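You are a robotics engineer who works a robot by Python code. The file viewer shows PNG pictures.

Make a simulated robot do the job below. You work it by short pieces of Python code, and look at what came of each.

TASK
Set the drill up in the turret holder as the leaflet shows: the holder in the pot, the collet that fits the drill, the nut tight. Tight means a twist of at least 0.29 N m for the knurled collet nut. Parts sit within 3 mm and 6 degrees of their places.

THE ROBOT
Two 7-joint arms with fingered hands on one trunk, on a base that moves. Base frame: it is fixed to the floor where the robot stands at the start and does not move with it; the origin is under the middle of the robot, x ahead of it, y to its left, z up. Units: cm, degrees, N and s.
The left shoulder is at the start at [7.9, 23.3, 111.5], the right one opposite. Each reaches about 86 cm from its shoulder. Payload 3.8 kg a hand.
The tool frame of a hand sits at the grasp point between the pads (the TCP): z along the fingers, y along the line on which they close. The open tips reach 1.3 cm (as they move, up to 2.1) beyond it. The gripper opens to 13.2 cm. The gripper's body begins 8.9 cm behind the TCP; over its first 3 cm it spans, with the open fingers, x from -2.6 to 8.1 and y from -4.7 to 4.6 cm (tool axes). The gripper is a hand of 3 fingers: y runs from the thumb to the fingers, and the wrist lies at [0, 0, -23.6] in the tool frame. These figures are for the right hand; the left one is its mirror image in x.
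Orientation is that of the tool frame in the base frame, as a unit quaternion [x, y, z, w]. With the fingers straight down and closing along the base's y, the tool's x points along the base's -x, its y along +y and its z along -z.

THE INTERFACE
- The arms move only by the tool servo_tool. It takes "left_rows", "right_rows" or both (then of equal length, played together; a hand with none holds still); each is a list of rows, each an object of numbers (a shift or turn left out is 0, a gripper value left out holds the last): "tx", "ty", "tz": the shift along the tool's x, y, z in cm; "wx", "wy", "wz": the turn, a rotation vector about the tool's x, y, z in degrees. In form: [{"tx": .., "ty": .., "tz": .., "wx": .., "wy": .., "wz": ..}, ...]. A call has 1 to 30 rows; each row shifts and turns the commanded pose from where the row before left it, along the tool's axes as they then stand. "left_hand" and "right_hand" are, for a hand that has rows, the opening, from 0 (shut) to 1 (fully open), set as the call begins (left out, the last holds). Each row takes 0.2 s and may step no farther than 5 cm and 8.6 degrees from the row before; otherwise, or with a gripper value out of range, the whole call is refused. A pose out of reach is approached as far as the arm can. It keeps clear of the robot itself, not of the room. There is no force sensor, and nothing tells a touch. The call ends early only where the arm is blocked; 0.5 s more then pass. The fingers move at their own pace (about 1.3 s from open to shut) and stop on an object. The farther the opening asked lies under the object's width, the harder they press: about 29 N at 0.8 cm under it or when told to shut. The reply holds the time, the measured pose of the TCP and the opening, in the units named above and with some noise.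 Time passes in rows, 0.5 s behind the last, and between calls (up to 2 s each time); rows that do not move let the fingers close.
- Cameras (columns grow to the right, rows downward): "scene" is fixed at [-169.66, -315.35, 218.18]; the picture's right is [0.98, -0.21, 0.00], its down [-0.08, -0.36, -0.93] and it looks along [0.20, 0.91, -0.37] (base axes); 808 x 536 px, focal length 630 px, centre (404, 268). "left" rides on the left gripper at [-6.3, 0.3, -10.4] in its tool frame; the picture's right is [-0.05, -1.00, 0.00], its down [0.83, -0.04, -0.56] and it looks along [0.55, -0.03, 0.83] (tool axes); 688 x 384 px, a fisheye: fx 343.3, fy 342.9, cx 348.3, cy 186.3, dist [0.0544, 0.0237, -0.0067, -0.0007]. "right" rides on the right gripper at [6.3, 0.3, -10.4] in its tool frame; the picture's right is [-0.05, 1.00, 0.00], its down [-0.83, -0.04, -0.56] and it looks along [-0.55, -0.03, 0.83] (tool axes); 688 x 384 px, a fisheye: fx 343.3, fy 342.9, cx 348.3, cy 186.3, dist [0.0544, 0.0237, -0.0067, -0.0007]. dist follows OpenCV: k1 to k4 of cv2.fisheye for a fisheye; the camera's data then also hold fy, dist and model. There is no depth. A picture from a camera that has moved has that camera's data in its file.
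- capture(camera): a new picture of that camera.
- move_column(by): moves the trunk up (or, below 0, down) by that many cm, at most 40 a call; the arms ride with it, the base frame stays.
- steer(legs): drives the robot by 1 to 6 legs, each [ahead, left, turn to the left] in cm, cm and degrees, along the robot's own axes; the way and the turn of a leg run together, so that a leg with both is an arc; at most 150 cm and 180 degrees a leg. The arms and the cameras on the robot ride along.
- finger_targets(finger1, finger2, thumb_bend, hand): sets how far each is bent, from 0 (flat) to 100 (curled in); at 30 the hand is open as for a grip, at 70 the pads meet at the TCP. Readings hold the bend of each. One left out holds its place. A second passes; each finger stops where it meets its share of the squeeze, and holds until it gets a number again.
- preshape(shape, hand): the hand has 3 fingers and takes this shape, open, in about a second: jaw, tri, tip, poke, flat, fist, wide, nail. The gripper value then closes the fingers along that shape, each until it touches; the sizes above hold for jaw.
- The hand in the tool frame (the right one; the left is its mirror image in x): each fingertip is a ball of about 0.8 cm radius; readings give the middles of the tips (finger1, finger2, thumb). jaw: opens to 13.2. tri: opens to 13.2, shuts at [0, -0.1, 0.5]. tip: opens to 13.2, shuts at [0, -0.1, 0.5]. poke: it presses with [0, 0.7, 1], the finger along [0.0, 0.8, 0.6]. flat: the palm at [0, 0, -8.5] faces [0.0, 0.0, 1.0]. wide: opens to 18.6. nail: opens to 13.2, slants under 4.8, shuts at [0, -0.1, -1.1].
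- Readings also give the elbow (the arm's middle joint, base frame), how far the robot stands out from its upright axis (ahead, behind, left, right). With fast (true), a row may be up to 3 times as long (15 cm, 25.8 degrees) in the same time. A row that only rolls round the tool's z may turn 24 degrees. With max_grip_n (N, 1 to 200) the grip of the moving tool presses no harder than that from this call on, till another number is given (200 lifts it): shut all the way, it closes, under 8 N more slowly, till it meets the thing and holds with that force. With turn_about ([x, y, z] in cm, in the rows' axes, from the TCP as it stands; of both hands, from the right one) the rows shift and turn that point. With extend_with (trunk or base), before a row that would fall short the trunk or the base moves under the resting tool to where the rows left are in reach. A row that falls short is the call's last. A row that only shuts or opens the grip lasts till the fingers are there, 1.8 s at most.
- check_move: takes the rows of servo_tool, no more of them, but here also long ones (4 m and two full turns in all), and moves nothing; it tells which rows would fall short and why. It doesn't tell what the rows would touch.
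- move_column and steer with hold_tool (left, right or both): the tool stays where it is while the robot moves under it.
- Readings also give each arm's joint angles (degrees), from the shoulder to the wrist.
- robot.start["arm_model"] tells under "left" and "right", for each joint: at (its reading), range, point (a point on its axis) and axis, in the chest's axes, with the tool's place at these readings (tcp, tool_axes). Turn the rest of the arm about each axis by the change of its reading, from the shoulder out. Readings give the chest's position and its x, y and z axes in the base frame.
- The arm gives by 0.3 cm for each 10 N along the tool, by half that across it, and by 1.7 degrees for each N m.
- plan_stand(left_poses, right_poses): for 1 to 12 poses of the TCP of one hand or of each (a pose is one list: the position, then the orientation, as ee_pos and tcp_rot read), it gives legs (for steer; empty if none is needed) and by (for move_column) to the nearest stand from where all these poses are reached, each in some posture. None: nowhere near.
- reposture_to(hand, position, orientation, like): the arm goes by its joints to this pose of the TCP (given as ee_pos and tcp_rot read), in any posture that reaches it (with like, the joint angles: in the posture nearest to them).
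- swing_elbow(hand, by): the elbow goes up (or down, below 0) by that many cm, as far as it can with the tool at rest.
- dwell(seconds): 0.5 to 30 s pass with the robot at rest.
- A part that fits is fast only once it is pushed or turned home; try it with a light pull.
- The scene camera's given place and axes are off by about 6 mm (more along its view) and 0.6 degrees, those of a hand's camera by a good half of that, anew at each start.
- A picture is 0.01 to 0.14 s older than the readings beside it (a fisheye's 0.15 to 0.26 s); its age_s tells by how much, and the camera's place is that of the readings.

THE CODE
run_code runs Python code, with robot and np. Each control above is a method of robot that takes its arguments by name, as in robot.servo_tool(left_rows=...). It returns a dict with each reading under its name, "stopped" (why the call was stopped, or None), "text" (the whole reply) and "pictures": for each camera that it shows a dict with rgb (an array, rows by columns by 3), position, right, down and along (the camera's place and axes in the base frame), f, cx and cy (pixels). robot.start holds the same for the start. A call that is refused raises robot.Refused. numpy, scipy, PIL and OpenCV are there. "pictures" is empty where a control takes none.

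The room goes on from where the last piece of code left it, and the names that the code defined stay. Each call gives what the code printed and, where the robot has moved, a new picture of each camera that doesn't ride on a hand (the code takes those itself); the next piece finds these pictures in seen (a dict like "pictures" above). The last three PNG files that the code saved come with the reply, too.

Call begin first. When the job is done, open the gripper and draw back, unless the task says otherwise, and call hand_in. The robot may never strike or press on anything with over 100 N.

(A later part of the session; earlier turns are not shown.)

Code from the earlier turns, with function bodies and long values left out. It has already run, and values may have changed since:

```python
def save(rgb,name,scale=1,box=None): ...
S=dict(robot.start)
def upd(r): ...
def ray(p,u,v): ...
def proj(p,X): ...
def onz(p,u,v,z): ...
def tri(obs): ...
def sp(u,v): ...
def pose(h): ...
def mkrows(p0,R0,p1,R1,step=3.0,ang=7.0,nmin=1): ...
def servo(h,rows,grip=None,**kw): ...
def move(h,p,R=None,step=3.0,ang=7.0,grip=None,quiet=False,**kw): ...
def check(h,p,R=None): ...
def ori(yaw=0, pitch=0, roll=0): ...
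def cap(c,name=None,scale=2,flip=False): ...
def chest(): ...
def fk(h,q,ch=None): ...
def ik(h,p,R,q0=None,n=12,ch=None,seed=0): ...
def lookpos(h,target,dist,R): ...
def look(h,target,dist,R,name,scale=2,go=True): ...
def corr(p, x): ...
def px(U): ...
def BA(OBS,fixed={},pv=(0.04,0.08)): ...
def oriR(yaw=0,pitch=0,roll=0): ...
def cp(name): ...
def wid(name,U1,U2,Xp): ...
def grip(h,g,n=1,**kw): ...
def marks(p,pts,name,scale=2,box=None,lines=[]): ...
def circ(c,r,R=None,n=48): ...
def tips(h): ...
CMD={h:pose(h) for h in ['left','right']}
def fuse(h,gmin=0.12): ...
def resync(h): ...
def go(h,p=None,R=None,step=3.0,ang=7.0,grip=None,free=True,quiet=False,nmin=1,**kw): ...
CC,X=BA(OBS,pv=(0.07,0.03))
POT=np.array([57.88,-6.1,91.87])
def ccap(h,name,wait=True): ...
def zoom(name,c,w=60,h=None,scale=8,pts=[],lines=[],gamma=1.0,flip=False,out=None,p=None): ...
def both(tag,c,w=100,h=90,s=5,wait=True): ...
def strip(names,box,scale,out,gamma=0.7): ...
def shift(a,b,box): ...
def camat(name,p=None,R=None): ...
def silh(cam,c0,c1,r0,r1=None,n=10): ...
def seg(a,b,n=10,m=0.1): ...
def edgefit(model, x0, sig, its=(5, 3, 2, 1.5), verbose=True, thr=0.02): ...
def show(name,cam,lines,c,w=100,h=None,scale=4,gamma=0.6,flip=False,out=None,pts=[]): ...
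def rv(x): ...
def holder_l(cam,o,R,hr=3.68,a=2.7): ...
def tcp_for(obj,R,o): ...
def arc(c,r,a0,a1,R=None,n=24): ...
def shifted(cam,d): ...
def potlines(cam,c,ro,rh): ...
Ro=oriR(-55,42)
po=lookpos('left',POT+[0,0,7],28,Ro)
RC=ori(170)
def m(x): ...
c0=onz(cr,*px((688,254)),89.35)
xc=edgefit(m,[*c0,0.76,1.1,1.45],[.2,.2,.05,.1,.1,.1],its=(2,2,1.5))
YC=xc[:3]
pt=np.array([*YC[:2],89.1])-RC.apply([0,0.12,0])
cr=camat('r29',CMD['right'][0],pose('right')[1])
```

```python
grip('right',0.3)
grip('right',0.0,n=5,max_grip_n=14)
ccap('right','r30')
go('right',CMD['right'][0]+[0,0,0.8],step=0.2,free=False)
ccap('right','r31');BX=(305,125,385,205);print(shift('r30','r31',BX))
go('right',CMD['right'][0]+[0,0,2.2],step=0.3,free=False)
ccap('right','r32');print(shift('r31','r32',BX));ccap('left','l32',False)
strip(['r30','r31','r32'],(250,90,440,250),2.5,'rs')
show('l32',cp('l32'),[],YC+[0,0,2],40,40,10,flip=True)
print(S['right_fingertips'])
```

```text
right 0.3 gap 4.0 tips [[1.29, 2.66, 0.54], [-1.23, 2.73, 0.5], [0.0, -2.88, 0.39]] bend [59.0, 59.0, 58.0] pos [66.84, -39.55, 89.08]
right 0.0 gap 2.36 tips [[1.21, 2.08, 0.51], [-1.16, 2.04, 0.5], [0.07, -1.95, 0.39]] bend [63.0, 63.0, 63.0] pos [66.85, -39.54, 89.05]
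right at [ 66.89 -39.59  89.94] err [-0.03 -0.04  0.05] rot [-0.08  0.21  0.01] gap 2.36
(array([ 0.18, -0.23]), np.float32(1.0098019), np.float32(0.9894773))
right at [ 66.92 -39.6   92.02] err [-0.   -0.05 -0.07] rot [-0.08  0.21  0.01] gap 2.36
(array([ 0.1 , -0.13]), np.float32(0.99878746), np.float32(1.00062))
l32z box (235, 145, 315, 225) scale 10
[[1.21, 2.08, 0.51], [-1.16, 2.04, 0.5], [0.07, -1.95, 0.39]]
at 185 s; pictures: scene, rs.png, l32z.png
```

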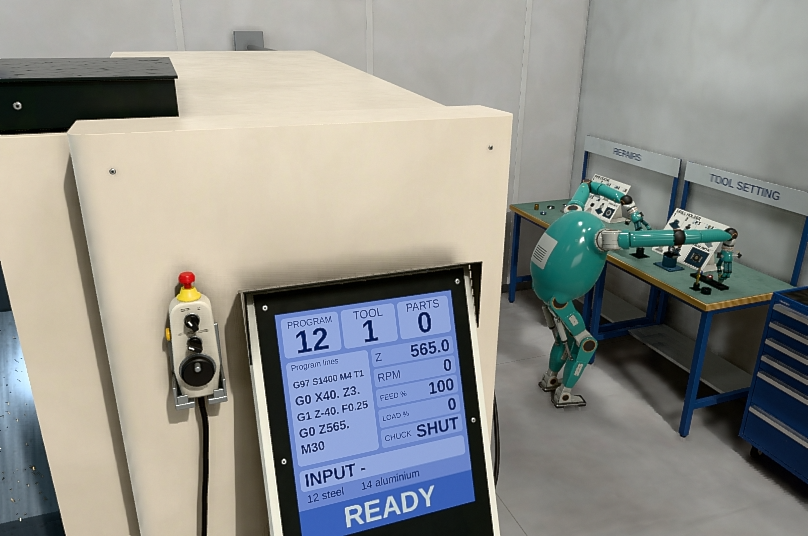

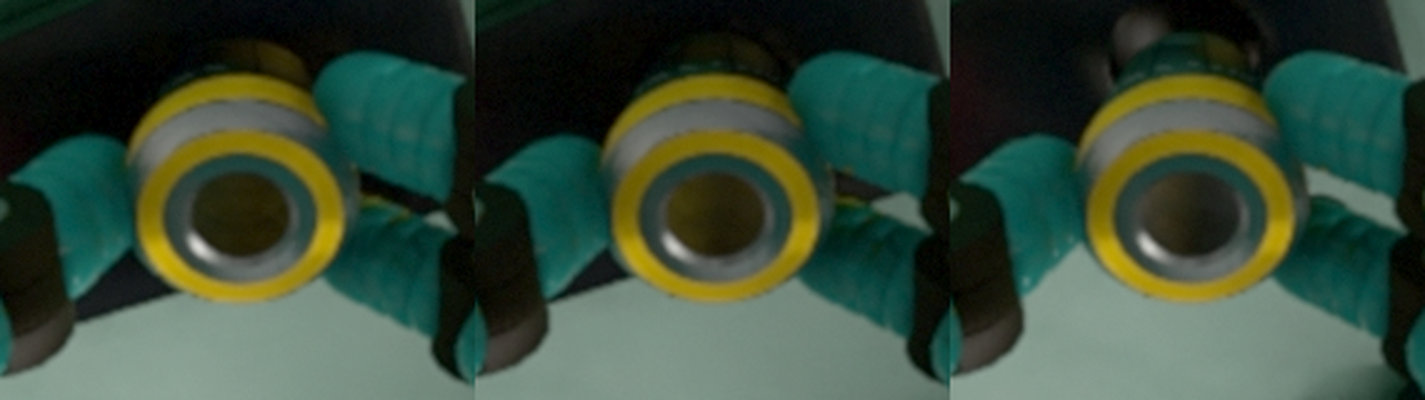

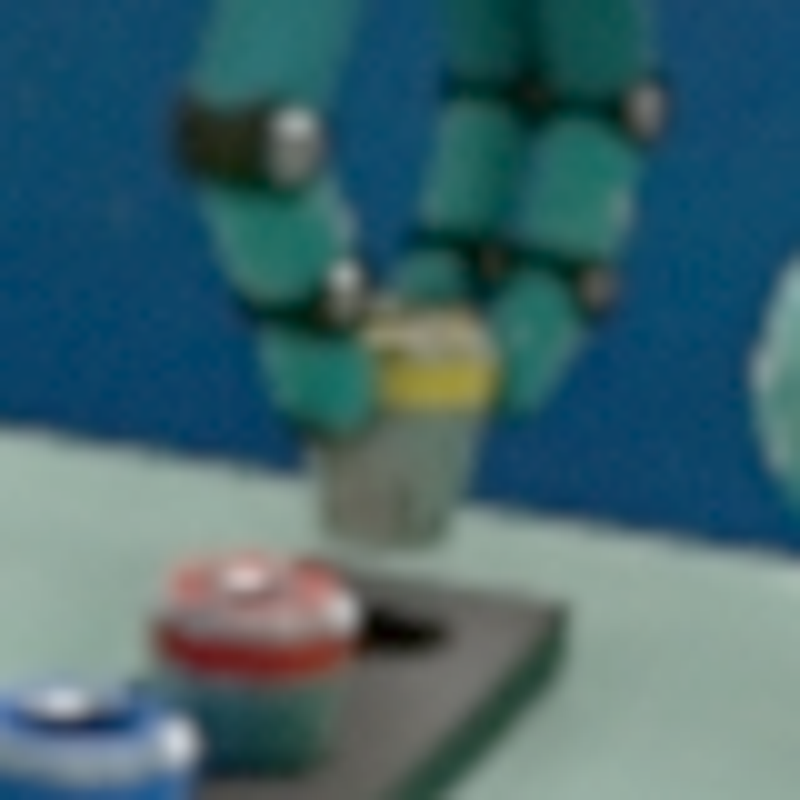

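```python
go('right',[*CMD['right'][0][:2],96],step=1.0)
go('right',[63,-33,104],step=1.5)
go('right',[57.85,-6.1,104],step=2.0)
go('right',[57.85,-6.1,103.2]);go('right',[57.85,-6.1,102.6])
ccap('right','r33');print(shift('r32','r33',BX));ccap('left','l33',False)
cr=camat('r33',CMD['right'][0],pose('right')[1]);cl=camat('l33',CMD['left'][0],pose('left')[1])
RIM=np.array([57.85,-6.1,97.7])
show('r33',cr,[circ(RIM,1.93)],np.array([345,140]),110,110,4.5)
show('l33',cl,[circ(RIM,1.93)],RIM+[0,0,1],70,70,7,flip=True)
print(S['right_joint angles'])
```

```text
right at [ 66.95 -39.42  96.1 ] err [0.03 0.13 0.1 ] rot [0.03 0.2  0.01] gap 2.36
right at [ 63.17 -33.18 104.12] err [ 0.17 -0.18  0.12] rot [-0.09  0.19  0.01] gap 2.36
right at [ 57.75  -6.43 104.1 ] err [-0.1  -0.33  0.1 ] rot [ 0.48 -0.   -0.1 ] gap 2.35
right at [ 57.81  -6.22 103.32] err [-0.04 -0.12  0.12] rot [ 0.43 -0.    0.02] gap 2.35
right at [ 57.81  -6.28 102.6 ] err [-0.04 -0.18  0.  ] rot [ 0.38 -0.    0.02] gap 2.35
(array([ 1.07, -0.59]), np.float32(0.987195), np.float32(1.0425631))
r33z box (235, 30, 455, 250) scale 4.5
l33z box (273, 113, 413, 253) scale 7
[134.2, 43.6, -90.6, 68.3, -65.3, 92.2, -27.7]
at 193 s; pictures: scene, r33z.png, l33z.png
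```

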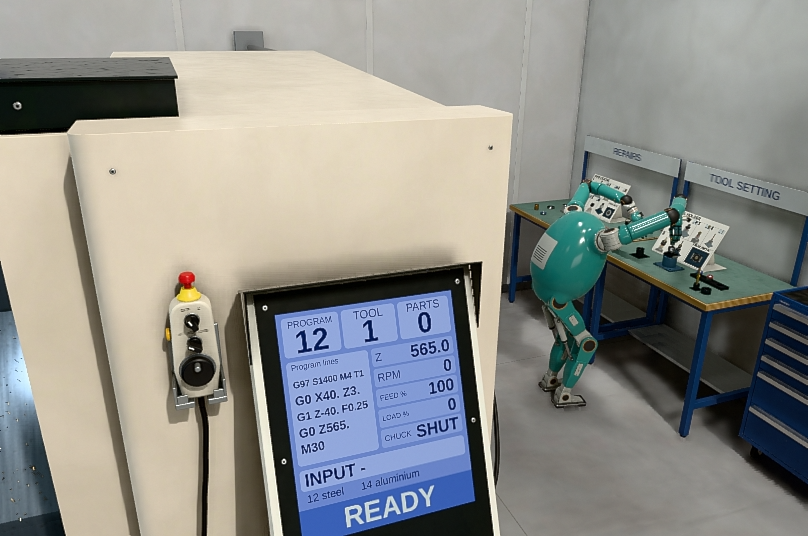

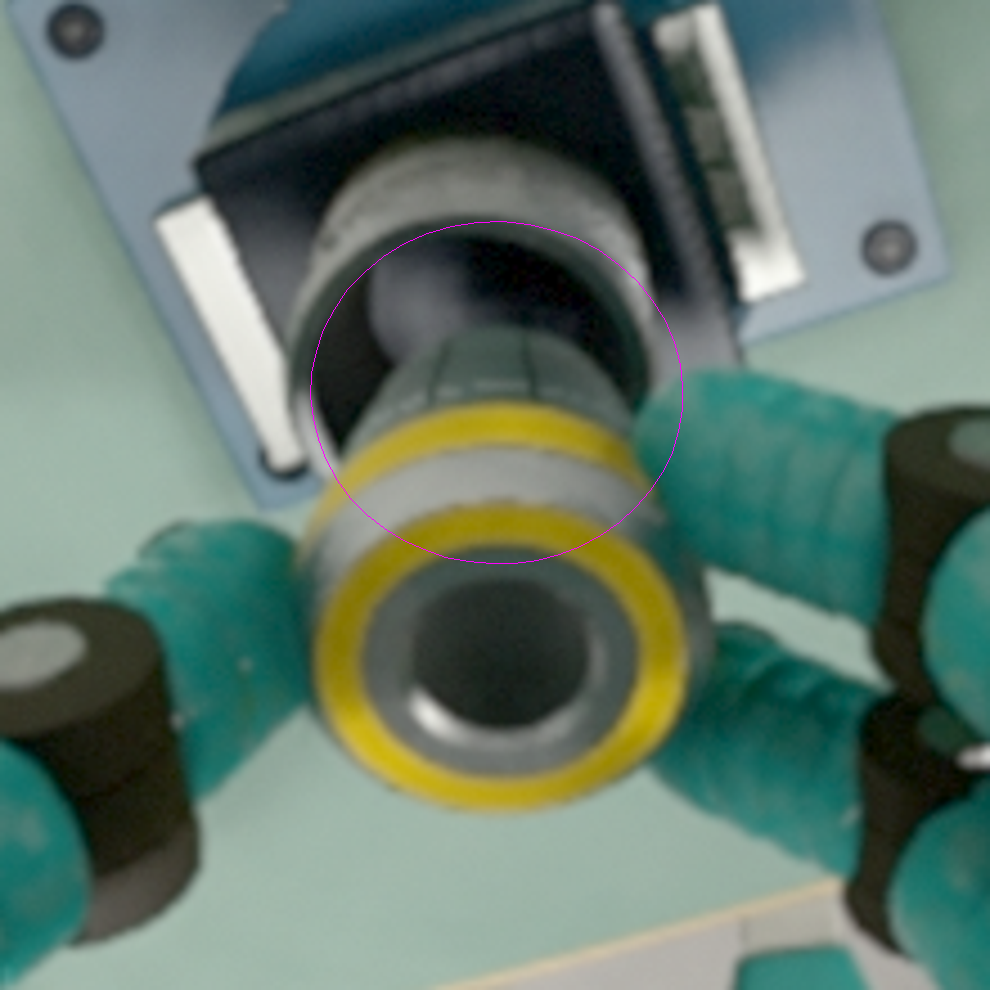

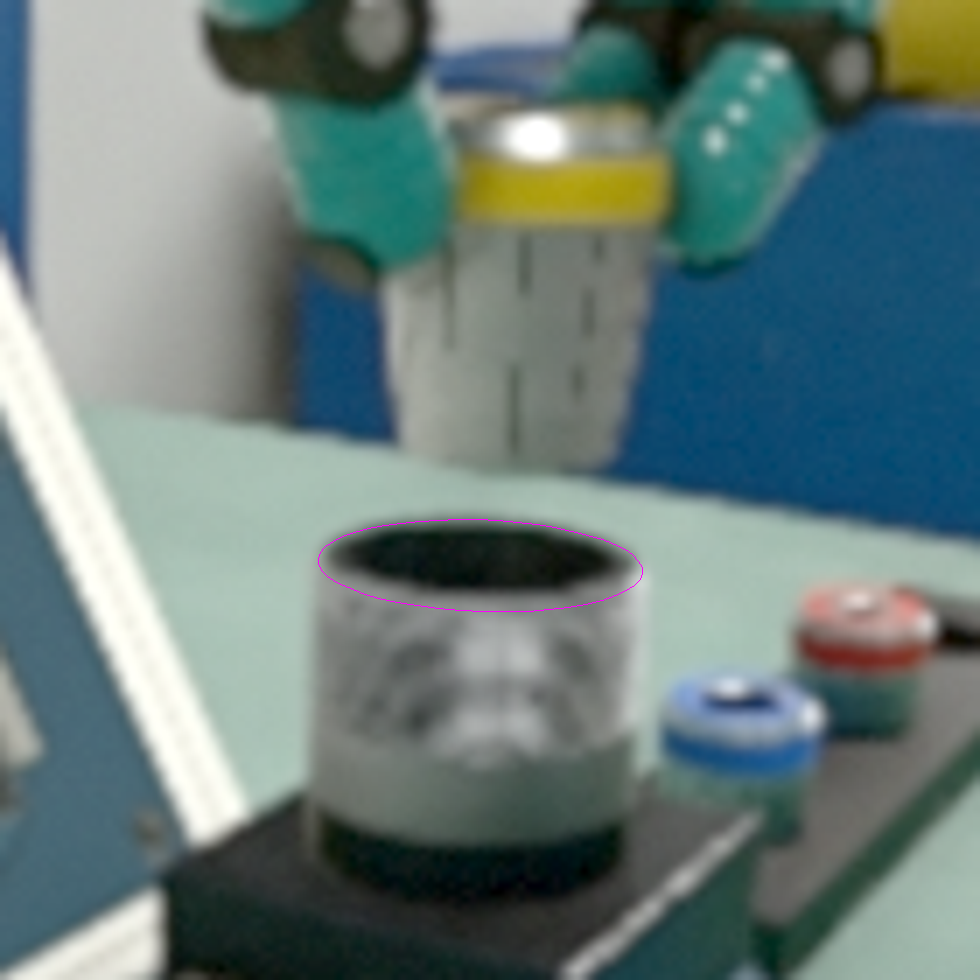

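```python
pr,Rr=CMD['right'][0],pose('right')[1]
crt=camat('r33')
def m(x):
    o=x[:3];R=rv([x[3],x[4],0]);hp=pr+x[5:8];ow=hp+Rr.apply(o);Rw=Rr*R
    c2=shifted(cl,x[8:11]);c3=shifted(cr,x[5:8])
    out=[(c3,circ(ow,r,Rw)) for r in (1.07,1.38)]
    out+=[(c3,arc(ow+Rw.apply([0,0,1.1]),1.67,-50,50,Rw))]
    out+=[(c3,arc(RIM,1.62,-100,90)),(c3,arc(RIM,1.92,-90,100))]
    a,b=silh(c2,ow+Rw.apply([0,0,2.0]),ow+Rw.apply([0,0,3.8]),x[11],x[12],n=12)
    out+=[(c2,a),(c2,b),(c2,circ(RIM,1.62,n=30))]+[(c2,L) for L in silh(c2,RIM-[0,0,0.3],RIM-[0,0,2.7],1.93,n=10)]
    out+=[(c2,arc(ow+Rw.apply([0,0,1.1]),1.67,80,170)),(c2,arc(ow+Rw.apply([0,0,0.45]),1.67,80,170))]
    return out
xc=edgefit(m,[0,0.15,-0.3,0,0,0,-0.22,0,0,0,0,1.55,1.3],[.3,.3,.2,5,5,.2,.2,.15,.2,.2,.2,.1,.1],its=(4,3,2,1.5))
ow=pr+xc[5:8]+Rr.apply(xc[:3]);Rw=Rr*rv([xc[3],xc[4],0]);print('top',ow,'bottom',ow+Rw.apply([0,0,4]),'axis',Rw.apply([0,0,1]))
M=m(xc)
show('r33',shifted(cr,xc[5:8]),[L for c,L in M if c['rgb'] is cr['rgb']],np.array([345,140]),90,90,5)
show('l33',shifted(cl,xc[8:11]),[L for c,L in M if c['rgb'] is cl['rgb']],RIM+[0,0,1],70,70,7,flip=True)
```

```text
fit [-0.03  0.09 -0.17  0.05  0.32 -0.11 -0.28  0.24  0.03 -0.12 -0.12  1.58
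  1.31] sd [0.01 0.   0.02 0.36 0.25 0.01 0.01 0.03 0.07 0.1  0.04 0.02 0.02] rms px 0.44 n 286
top [ 57.7   -6.49 103.01] bottom [57.71 -6.45 99.01] axis [ 0.    0.01 -1.  ]
r33z box (255, 50, 435, 230) scale 5
l33z box (273, 114, 413, 254) scale 7
at 193 s; pictures: r33z.png, l33z.png
```

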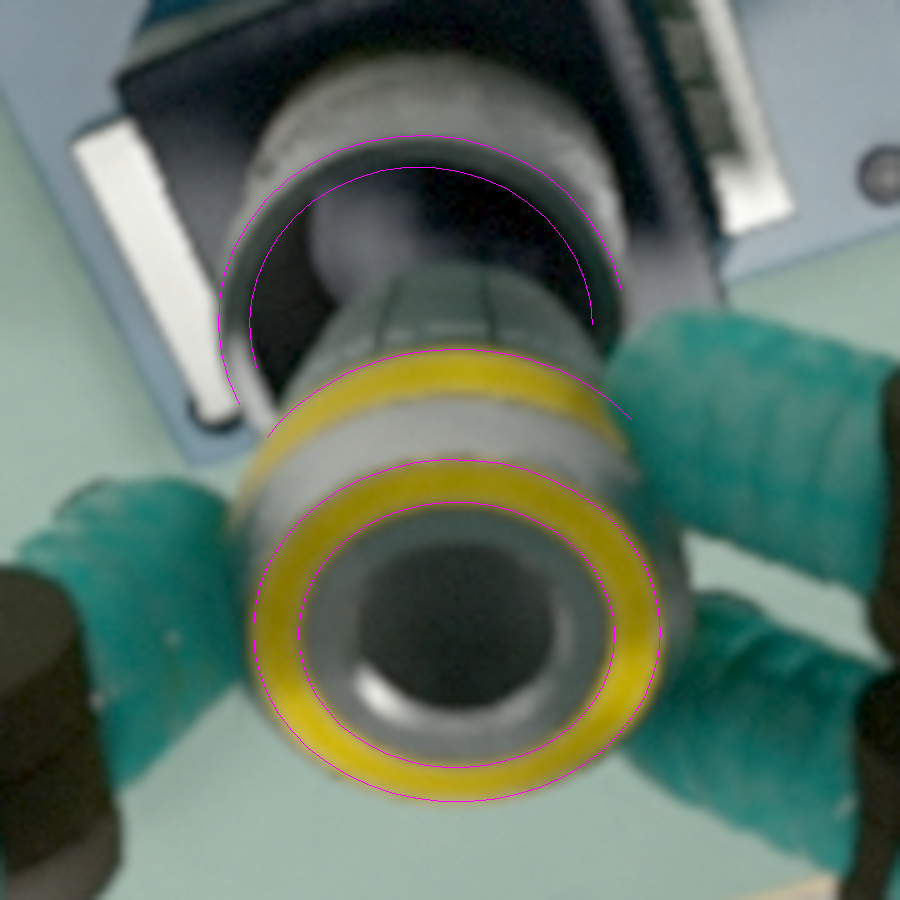

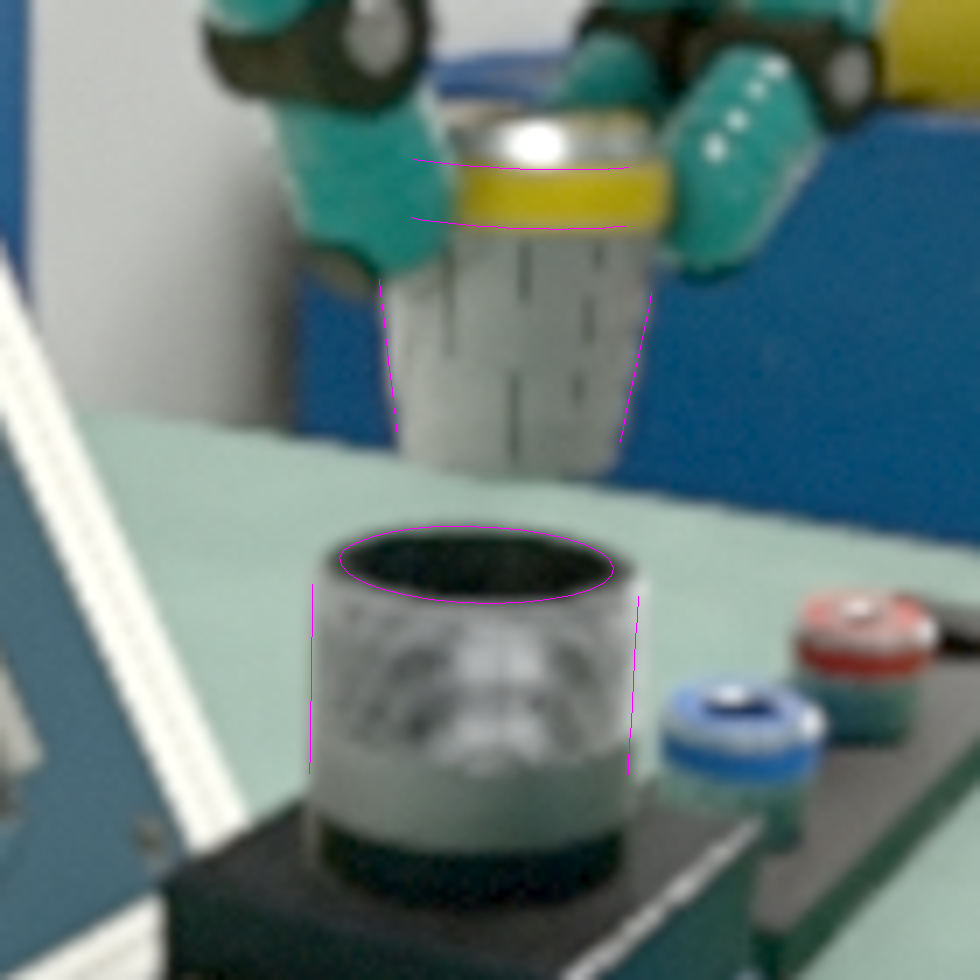

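```python
go('right',CMD['right'][0]+[0.13,0.36,0],free=False)
for i,dz in enumerate([1.6,1.2,0.6,0.3]):
    go('right',CMD['right'][0]+[0,0,-dz],step=0.25,free=False)
    ccap('right','r34_%d'%i);ccap('left','l34_%d'%i,False);s=shift('r33','r34_%d'%i,(310,145,380,205));print(s)
    if np.linalg.norm(s[0])>4: break
show('r34_%d'%i,cr if 0 else cp('r34_%d'%i),[],np.array([345,150]),90,90,5)
show('l34_%d'%i,cp('l34_%d'%i),[],RIM,60,50,9,flip=True)
```

```text
right at [ 57.91  -5.81 102.6 ] err [-0.07 -0.05  0.  ] rot [ 0.33 -0.    0.02] gap 2.35
right at [ 57.86  -5.81 100.92] err [-0.12 -0.05 -0.08] rot [ 0.33 -0.    0.02] gap 2.31
(array([-0.89,  0.03]), np.float32(0.9934445), np.float32(0.99931496))
right at [57.92 -5.75 99.87] err [-0.06  0.01  0.07] rot [ 0.22  0.01 -0.1 ] gap 2.27
(array([-0.88, -0.1 ]), np.float32(0.994726), np.float32(1.0027072))
right at [57.86 -5.86 99.3 ] err [-0.12 -0.1   0.1 ] rot [ 0.33 -0.    0.02] gap 2.27
(array([-0.9 , -0.25]), np.float32(0.9920704), np.float32(1.0045314))
right at [57.85 -5.87 99.28] err [-0.13 -0.11  0.38] rot [ 0.32 -0.11  0.02] gap 2.27
(array([-1.19, -0.22]), np.float32(0.9935704), np.float32(1.0044519))
r34_3z box (255, 60, 435, 240) scale 5
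l34_3z box (285, 120, 405, 220) scale 9
at 200 s; pictures: scene, r34_3z.png, l34_3z.png
```

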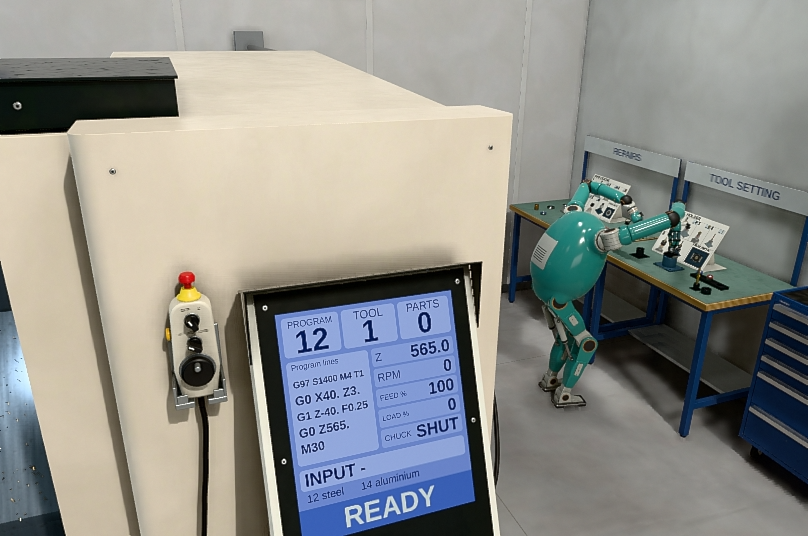

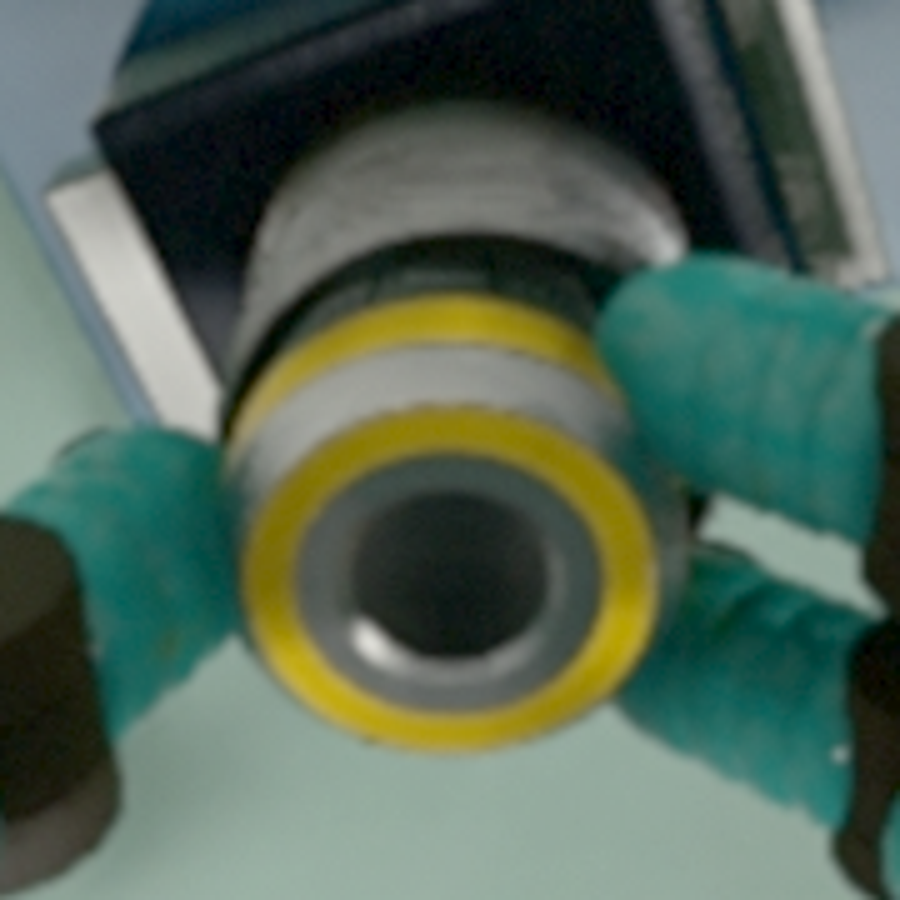

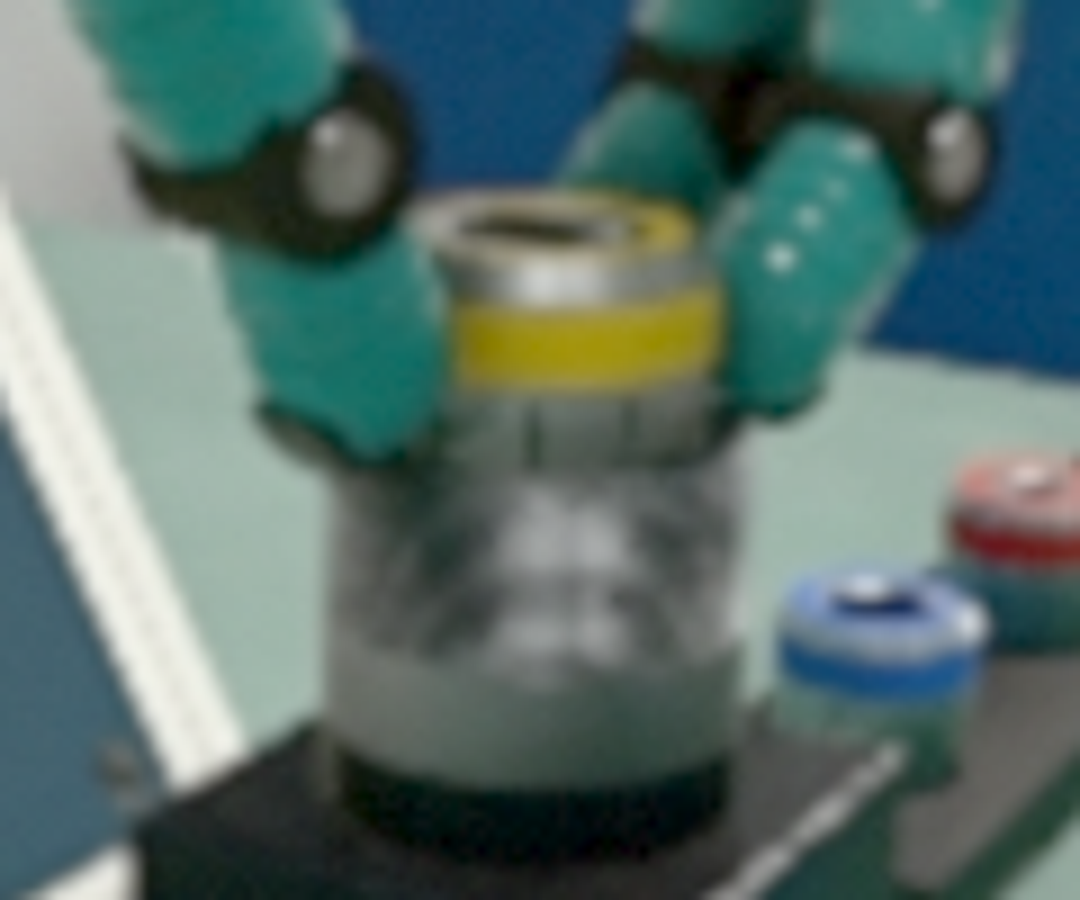

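```python
go('right',CMD['right'][0]+[0,0,0.35],step=0.2,free=False)
grip('right',0.35)
go('right',CMD['right'][0]+[0,0,3],step=0.6)
ccap('right','r35');ccap('left','l35',False)
show('r35',cp('r35'),[],np.array([345,130]),90,90,5)
show('l35',cp('l35'),[circ(RIM,1.93)],RIM,60,50,9,flip=True)
show('l2',cp('l2'),[],np.array([245,310]),45,45,10)
```

```text
right at [57.86 -5.86 99.29] err [-0.12 -0.1   0.04] rot [ 0.22  0.01 -0.1 ] gap 2.27
right 0.35 gap 4.59 tips [[1.17, 3.11, 0.52], [-1.21, 3.07, 0.46], [-0.04, -3.18, 0.44]] bend [56.0, 56.0, 56.0] pos [57.86, -5.81, 99.32]
right at [ 58.02  -5.66 102.11] err [ 0.04  0.1  -0.14] rot [ 0.33 -0.    0.02] gap 4.54
r35z box (255, 40, 435, 220) scale 5
l35z box (284, 120, 404, 220) scale 9
l2z box (200, 265, 290, 355) scale 10
at 204 s; pictures: scene, r35z.png, l35z.png, l2z.png
```

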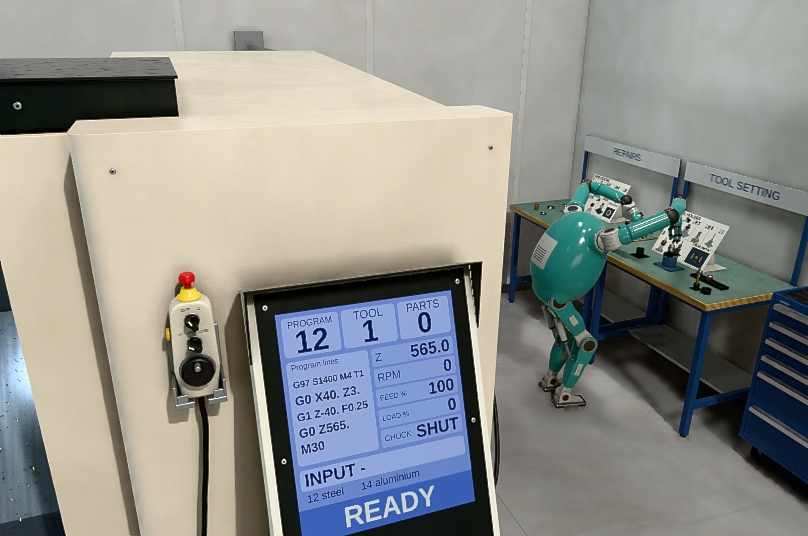

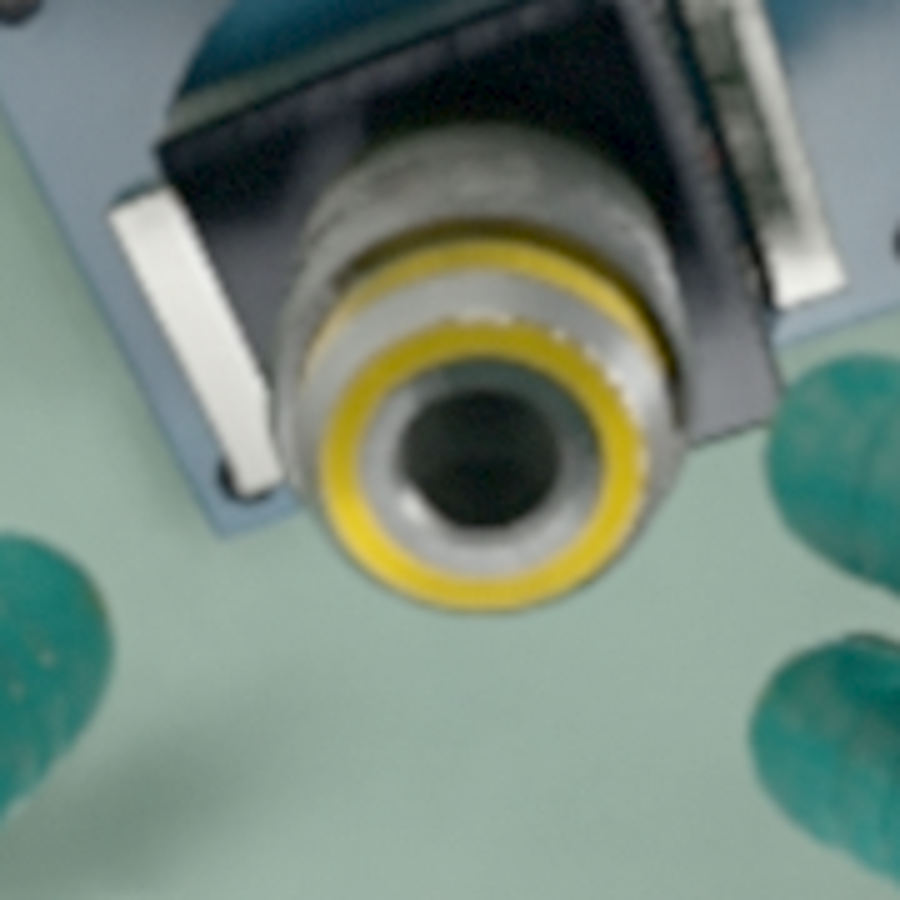

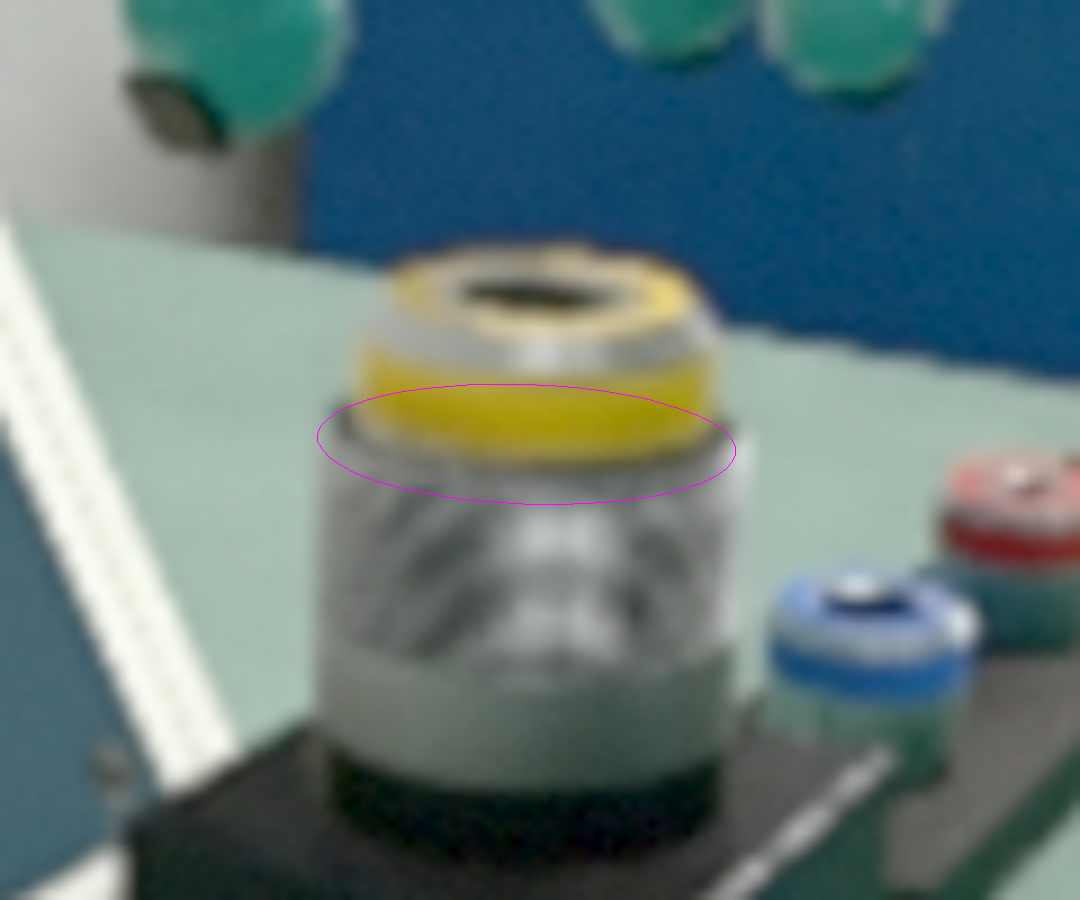

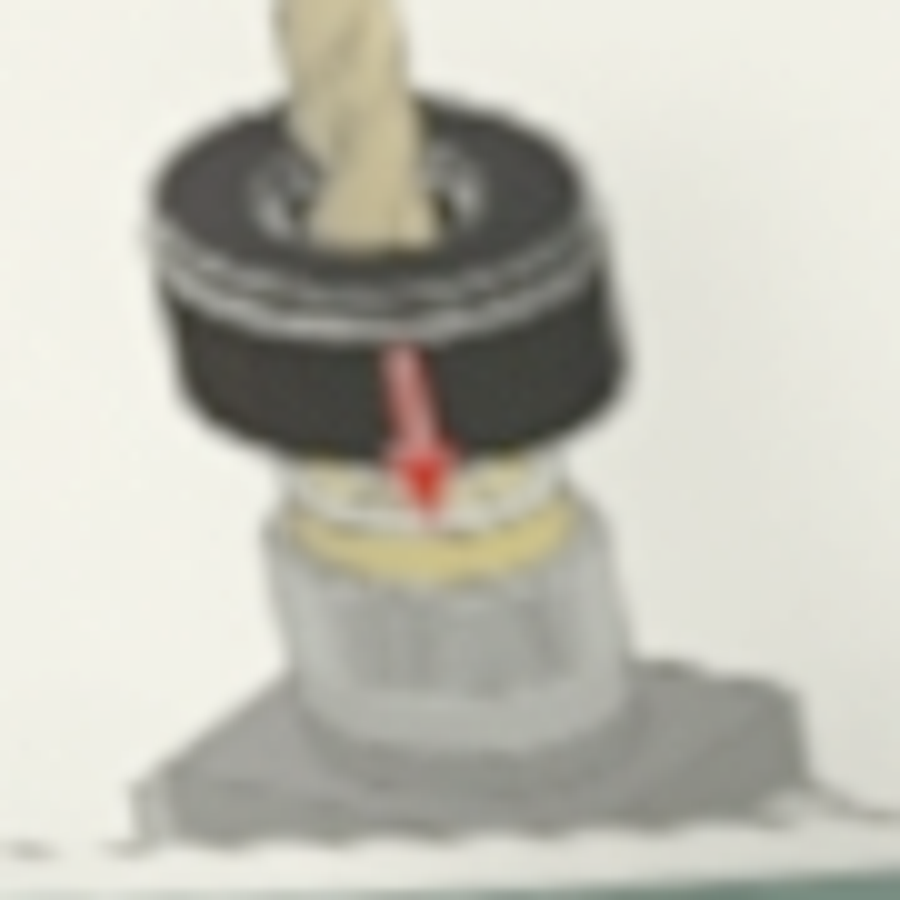

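```python
grip('right',0.06,max_grip_n=200)
z0=CMD['right'][0].copy()
for z in [101,100.6,100.3,100.1,99.9,99.75]:
    go('right',[z0[0],z0[1],z],step=0.2,free=False)
    if S['right_ee_pos'][2]-z>0.5: break
ccap('left','l36');print(S['right_fingertips'])
show('l36',cp('l36'),[],RIM,60,50,9,flip=True)
go('right',[z0[0],z0[1],103],step=0.6)
ccap('left','l37');print(shift('l35','l37',(322,172,368,196)))
show('l37',cp('l37'),[],RIM,60,50,9,flip=True)
```

```text
right 0.06 gap 0.69 tips [[1.21, 1.18, 0.59], [-1.16, 0.95, 0.44], [-0.04, -1.09, 0.4]] bend [68.0, 69.0, 68.0] pos [57.95, -5.81, 102.1]
right at [ 57.96  -5.77 100.96] err [-0.02 -0.02 -0.04] rot [ 0.29 -0.   -0.1 ] gap 0.77
right at [ 57.98  -5.78 100.57] err [-0.   -0.03 -0.03] rot [ 0.29 -0.    0.02] gap 0.77
right at [ 58.08  -5.69 100.36] err [0.1  0.06 0.06] rot [ 0.28 -0.11 -0.1 ] gap 0.78
right at [ 58.08  -5.7  100.36] err [0.1  0.05 0.26] rot [ 0.15 -0.33 -0.1 ] gap 0.7
right at [ 58.09  -5.64 100.35] err [0.11 0.11 0.45] rot [ 0.15 -0.33 -0.1 ] gap 0.81
right at [ 58.08  -5.65 100.35] err [0.1 0.1 0.6] rot [ 0.15 -0.33 -0.1 ] gap 0.8
[[1.16, 1.18, 0.49], [-1.16, 1.16, 0.54], [0.07, -1.3, 0.41]]
l36z box (285, 121, 405, 221) scale 9
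right at [ 57.8   -5.7  102.96] err [-0.18  0.05 -0.04] rot [-0.05  0.03  0.13] gap 0.74
(array([-0.67, -0.11]), np.float32(1.0012971), np.float32(0.9946238))
l37z box (284, 121, 404, 221) scale 9
at 213 s; pictures: scene, l36z.png, l37z.png
```

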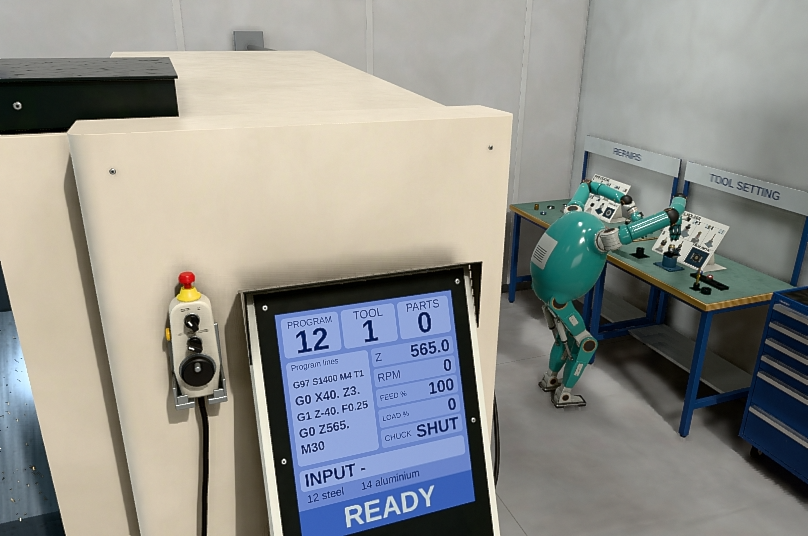

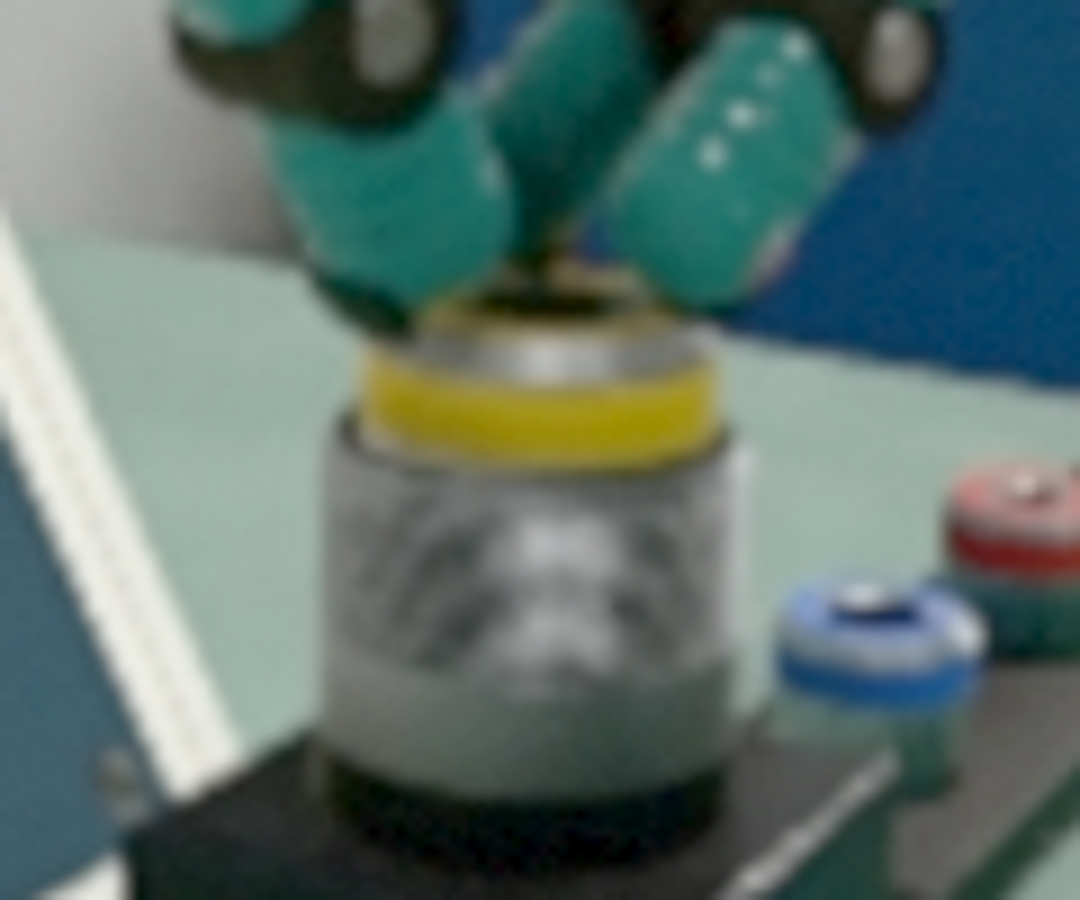

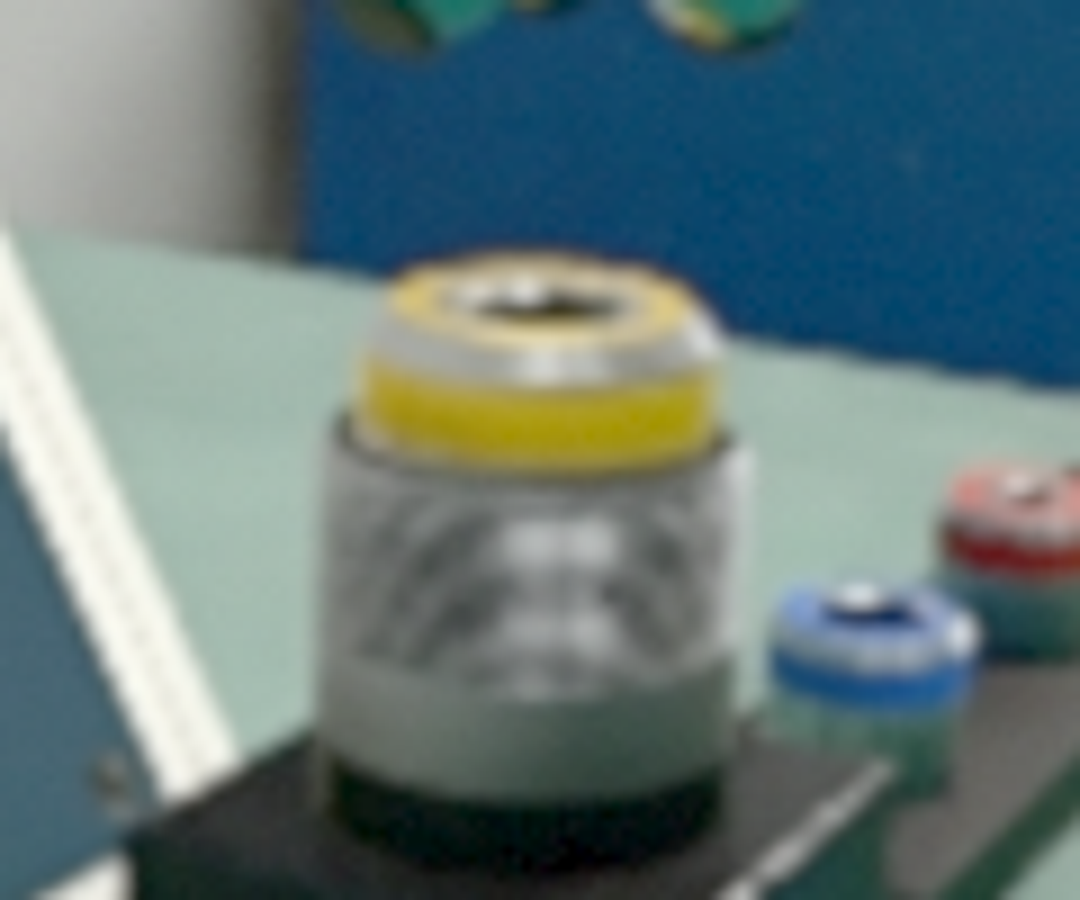

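```python
DT=X['T'].copy()
go('right',[57.8,-8,106],RC,grip=0.33)
go('right',[*DT[:2],105],RC)
go('right',[*DT[:2],103],RC);go('right',[*DT[:2],101.5],RC);go('right',[*DT[:2],100],RC)
ccap('right','r38')
cr=camat('r38',CMD['right'][0],pose('right')[1])
DB=np.mean([X[k] for k in ['s1','s2','s3','s4']],0)
show('r38',cr,silh(cr,DB,DT-[0,0,.4],0.6),np.array([345,130]),110,120,4,pts=[DT]+[X[k] for k in ['s1','s2','s3','s4']])
```

```text
right at [ 57.7   -7.78 105.95] err [-0.1   0.22 -0.05] rot [-0.13 -0.22 -0.1 ] gap 4.3
right at [ 52.38 -39.24 105.08] err [-0.14  0.09  0.08] rot [-0.13 -0.22 -0.1 ] gap 4.3
right at [ 52.46 -39.21 103.07] err [-0.06  0.12  0.07] rot [-0.24 -0.09 -0.1 ] gap 4.3
right at [ 52.42 -39.32 101.48] err [-0.1   0.01 -0.02] rot [-0.12 -0.1  -0.1 ] gap 4.3
right at [ 52.51 -39.27  99.97] err [-0.01  0.06 -0.03] rot [-0.12 -0.1  -0.1 ] gap 4.3
r38z box (235, 10, 455, 250) scale 4
at 219 s; pictures: scene, r38z.png
```

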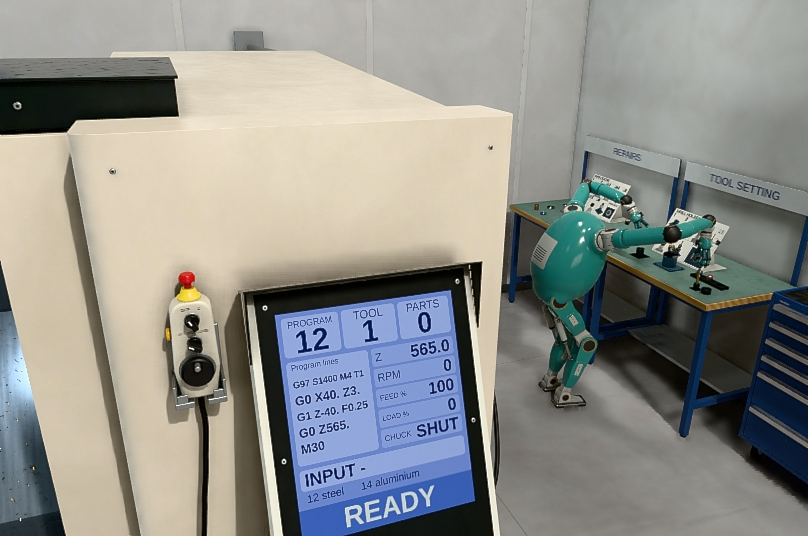

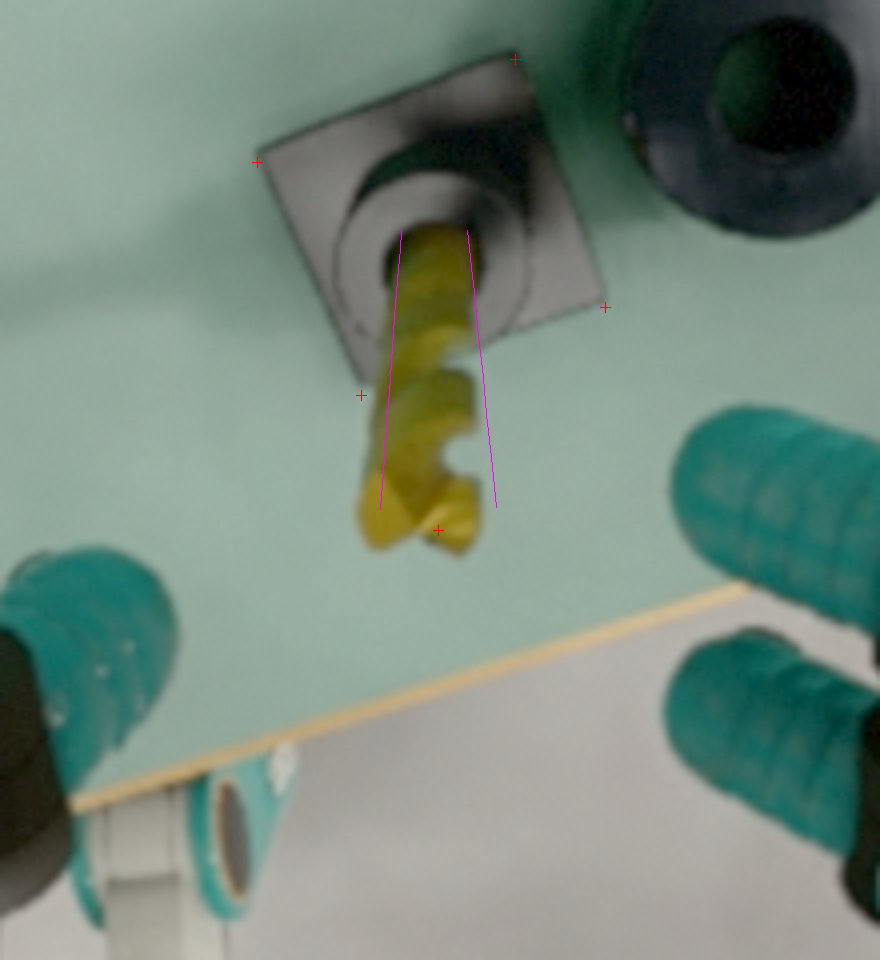

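```python
DC=np.array([52.62,-39.15,93.2])
pt=DC-RC.apply([0,0.3,0])
go('right',[*pt[:2],97],RC,step=1);go('right',[*pt[:2],95],RC,step=1);go('right',pt,RC,step=1)
ccap('right','r39');ccap('left','l39',False)
cr=camat('r39',CMD['right'][0],pose('right')[1])
show('r39',cr,silh(cr,[*DC[:2],85.3],[*DC[:2],97],0.6),np.array([345,170]),120,130,4,pts=[DC-[0,0,.5]]+list(tips('right'))+[X[k] for k in ['s1','s2','s3','s4']])
show('l39',cp('l39'),[],DC,60,60,8,flip=True)
```

```text
right at [ 52.54 -38.9   96.93] err [-0.13 -0.05 -0.07] rot [-0.13 -0.22 -0.1 ] gap 4.3
right at [ 52.69 -38.8   94.91] err [ 0.02  0.05 -0.09] rot [0.12 0.1  0.02] gap 4.3
right at [ 52.65 -38.82  93.18] err [-0.02  0.03 -0.02] rot [0.01 0.11 0.02] gap 4.3
r39z box (225, 40, 465, 300) scale 4
l39z box (137, 121, 257, 241) scale 8
at 223 s; pictures: scene, r39z.png, l39z.png
```

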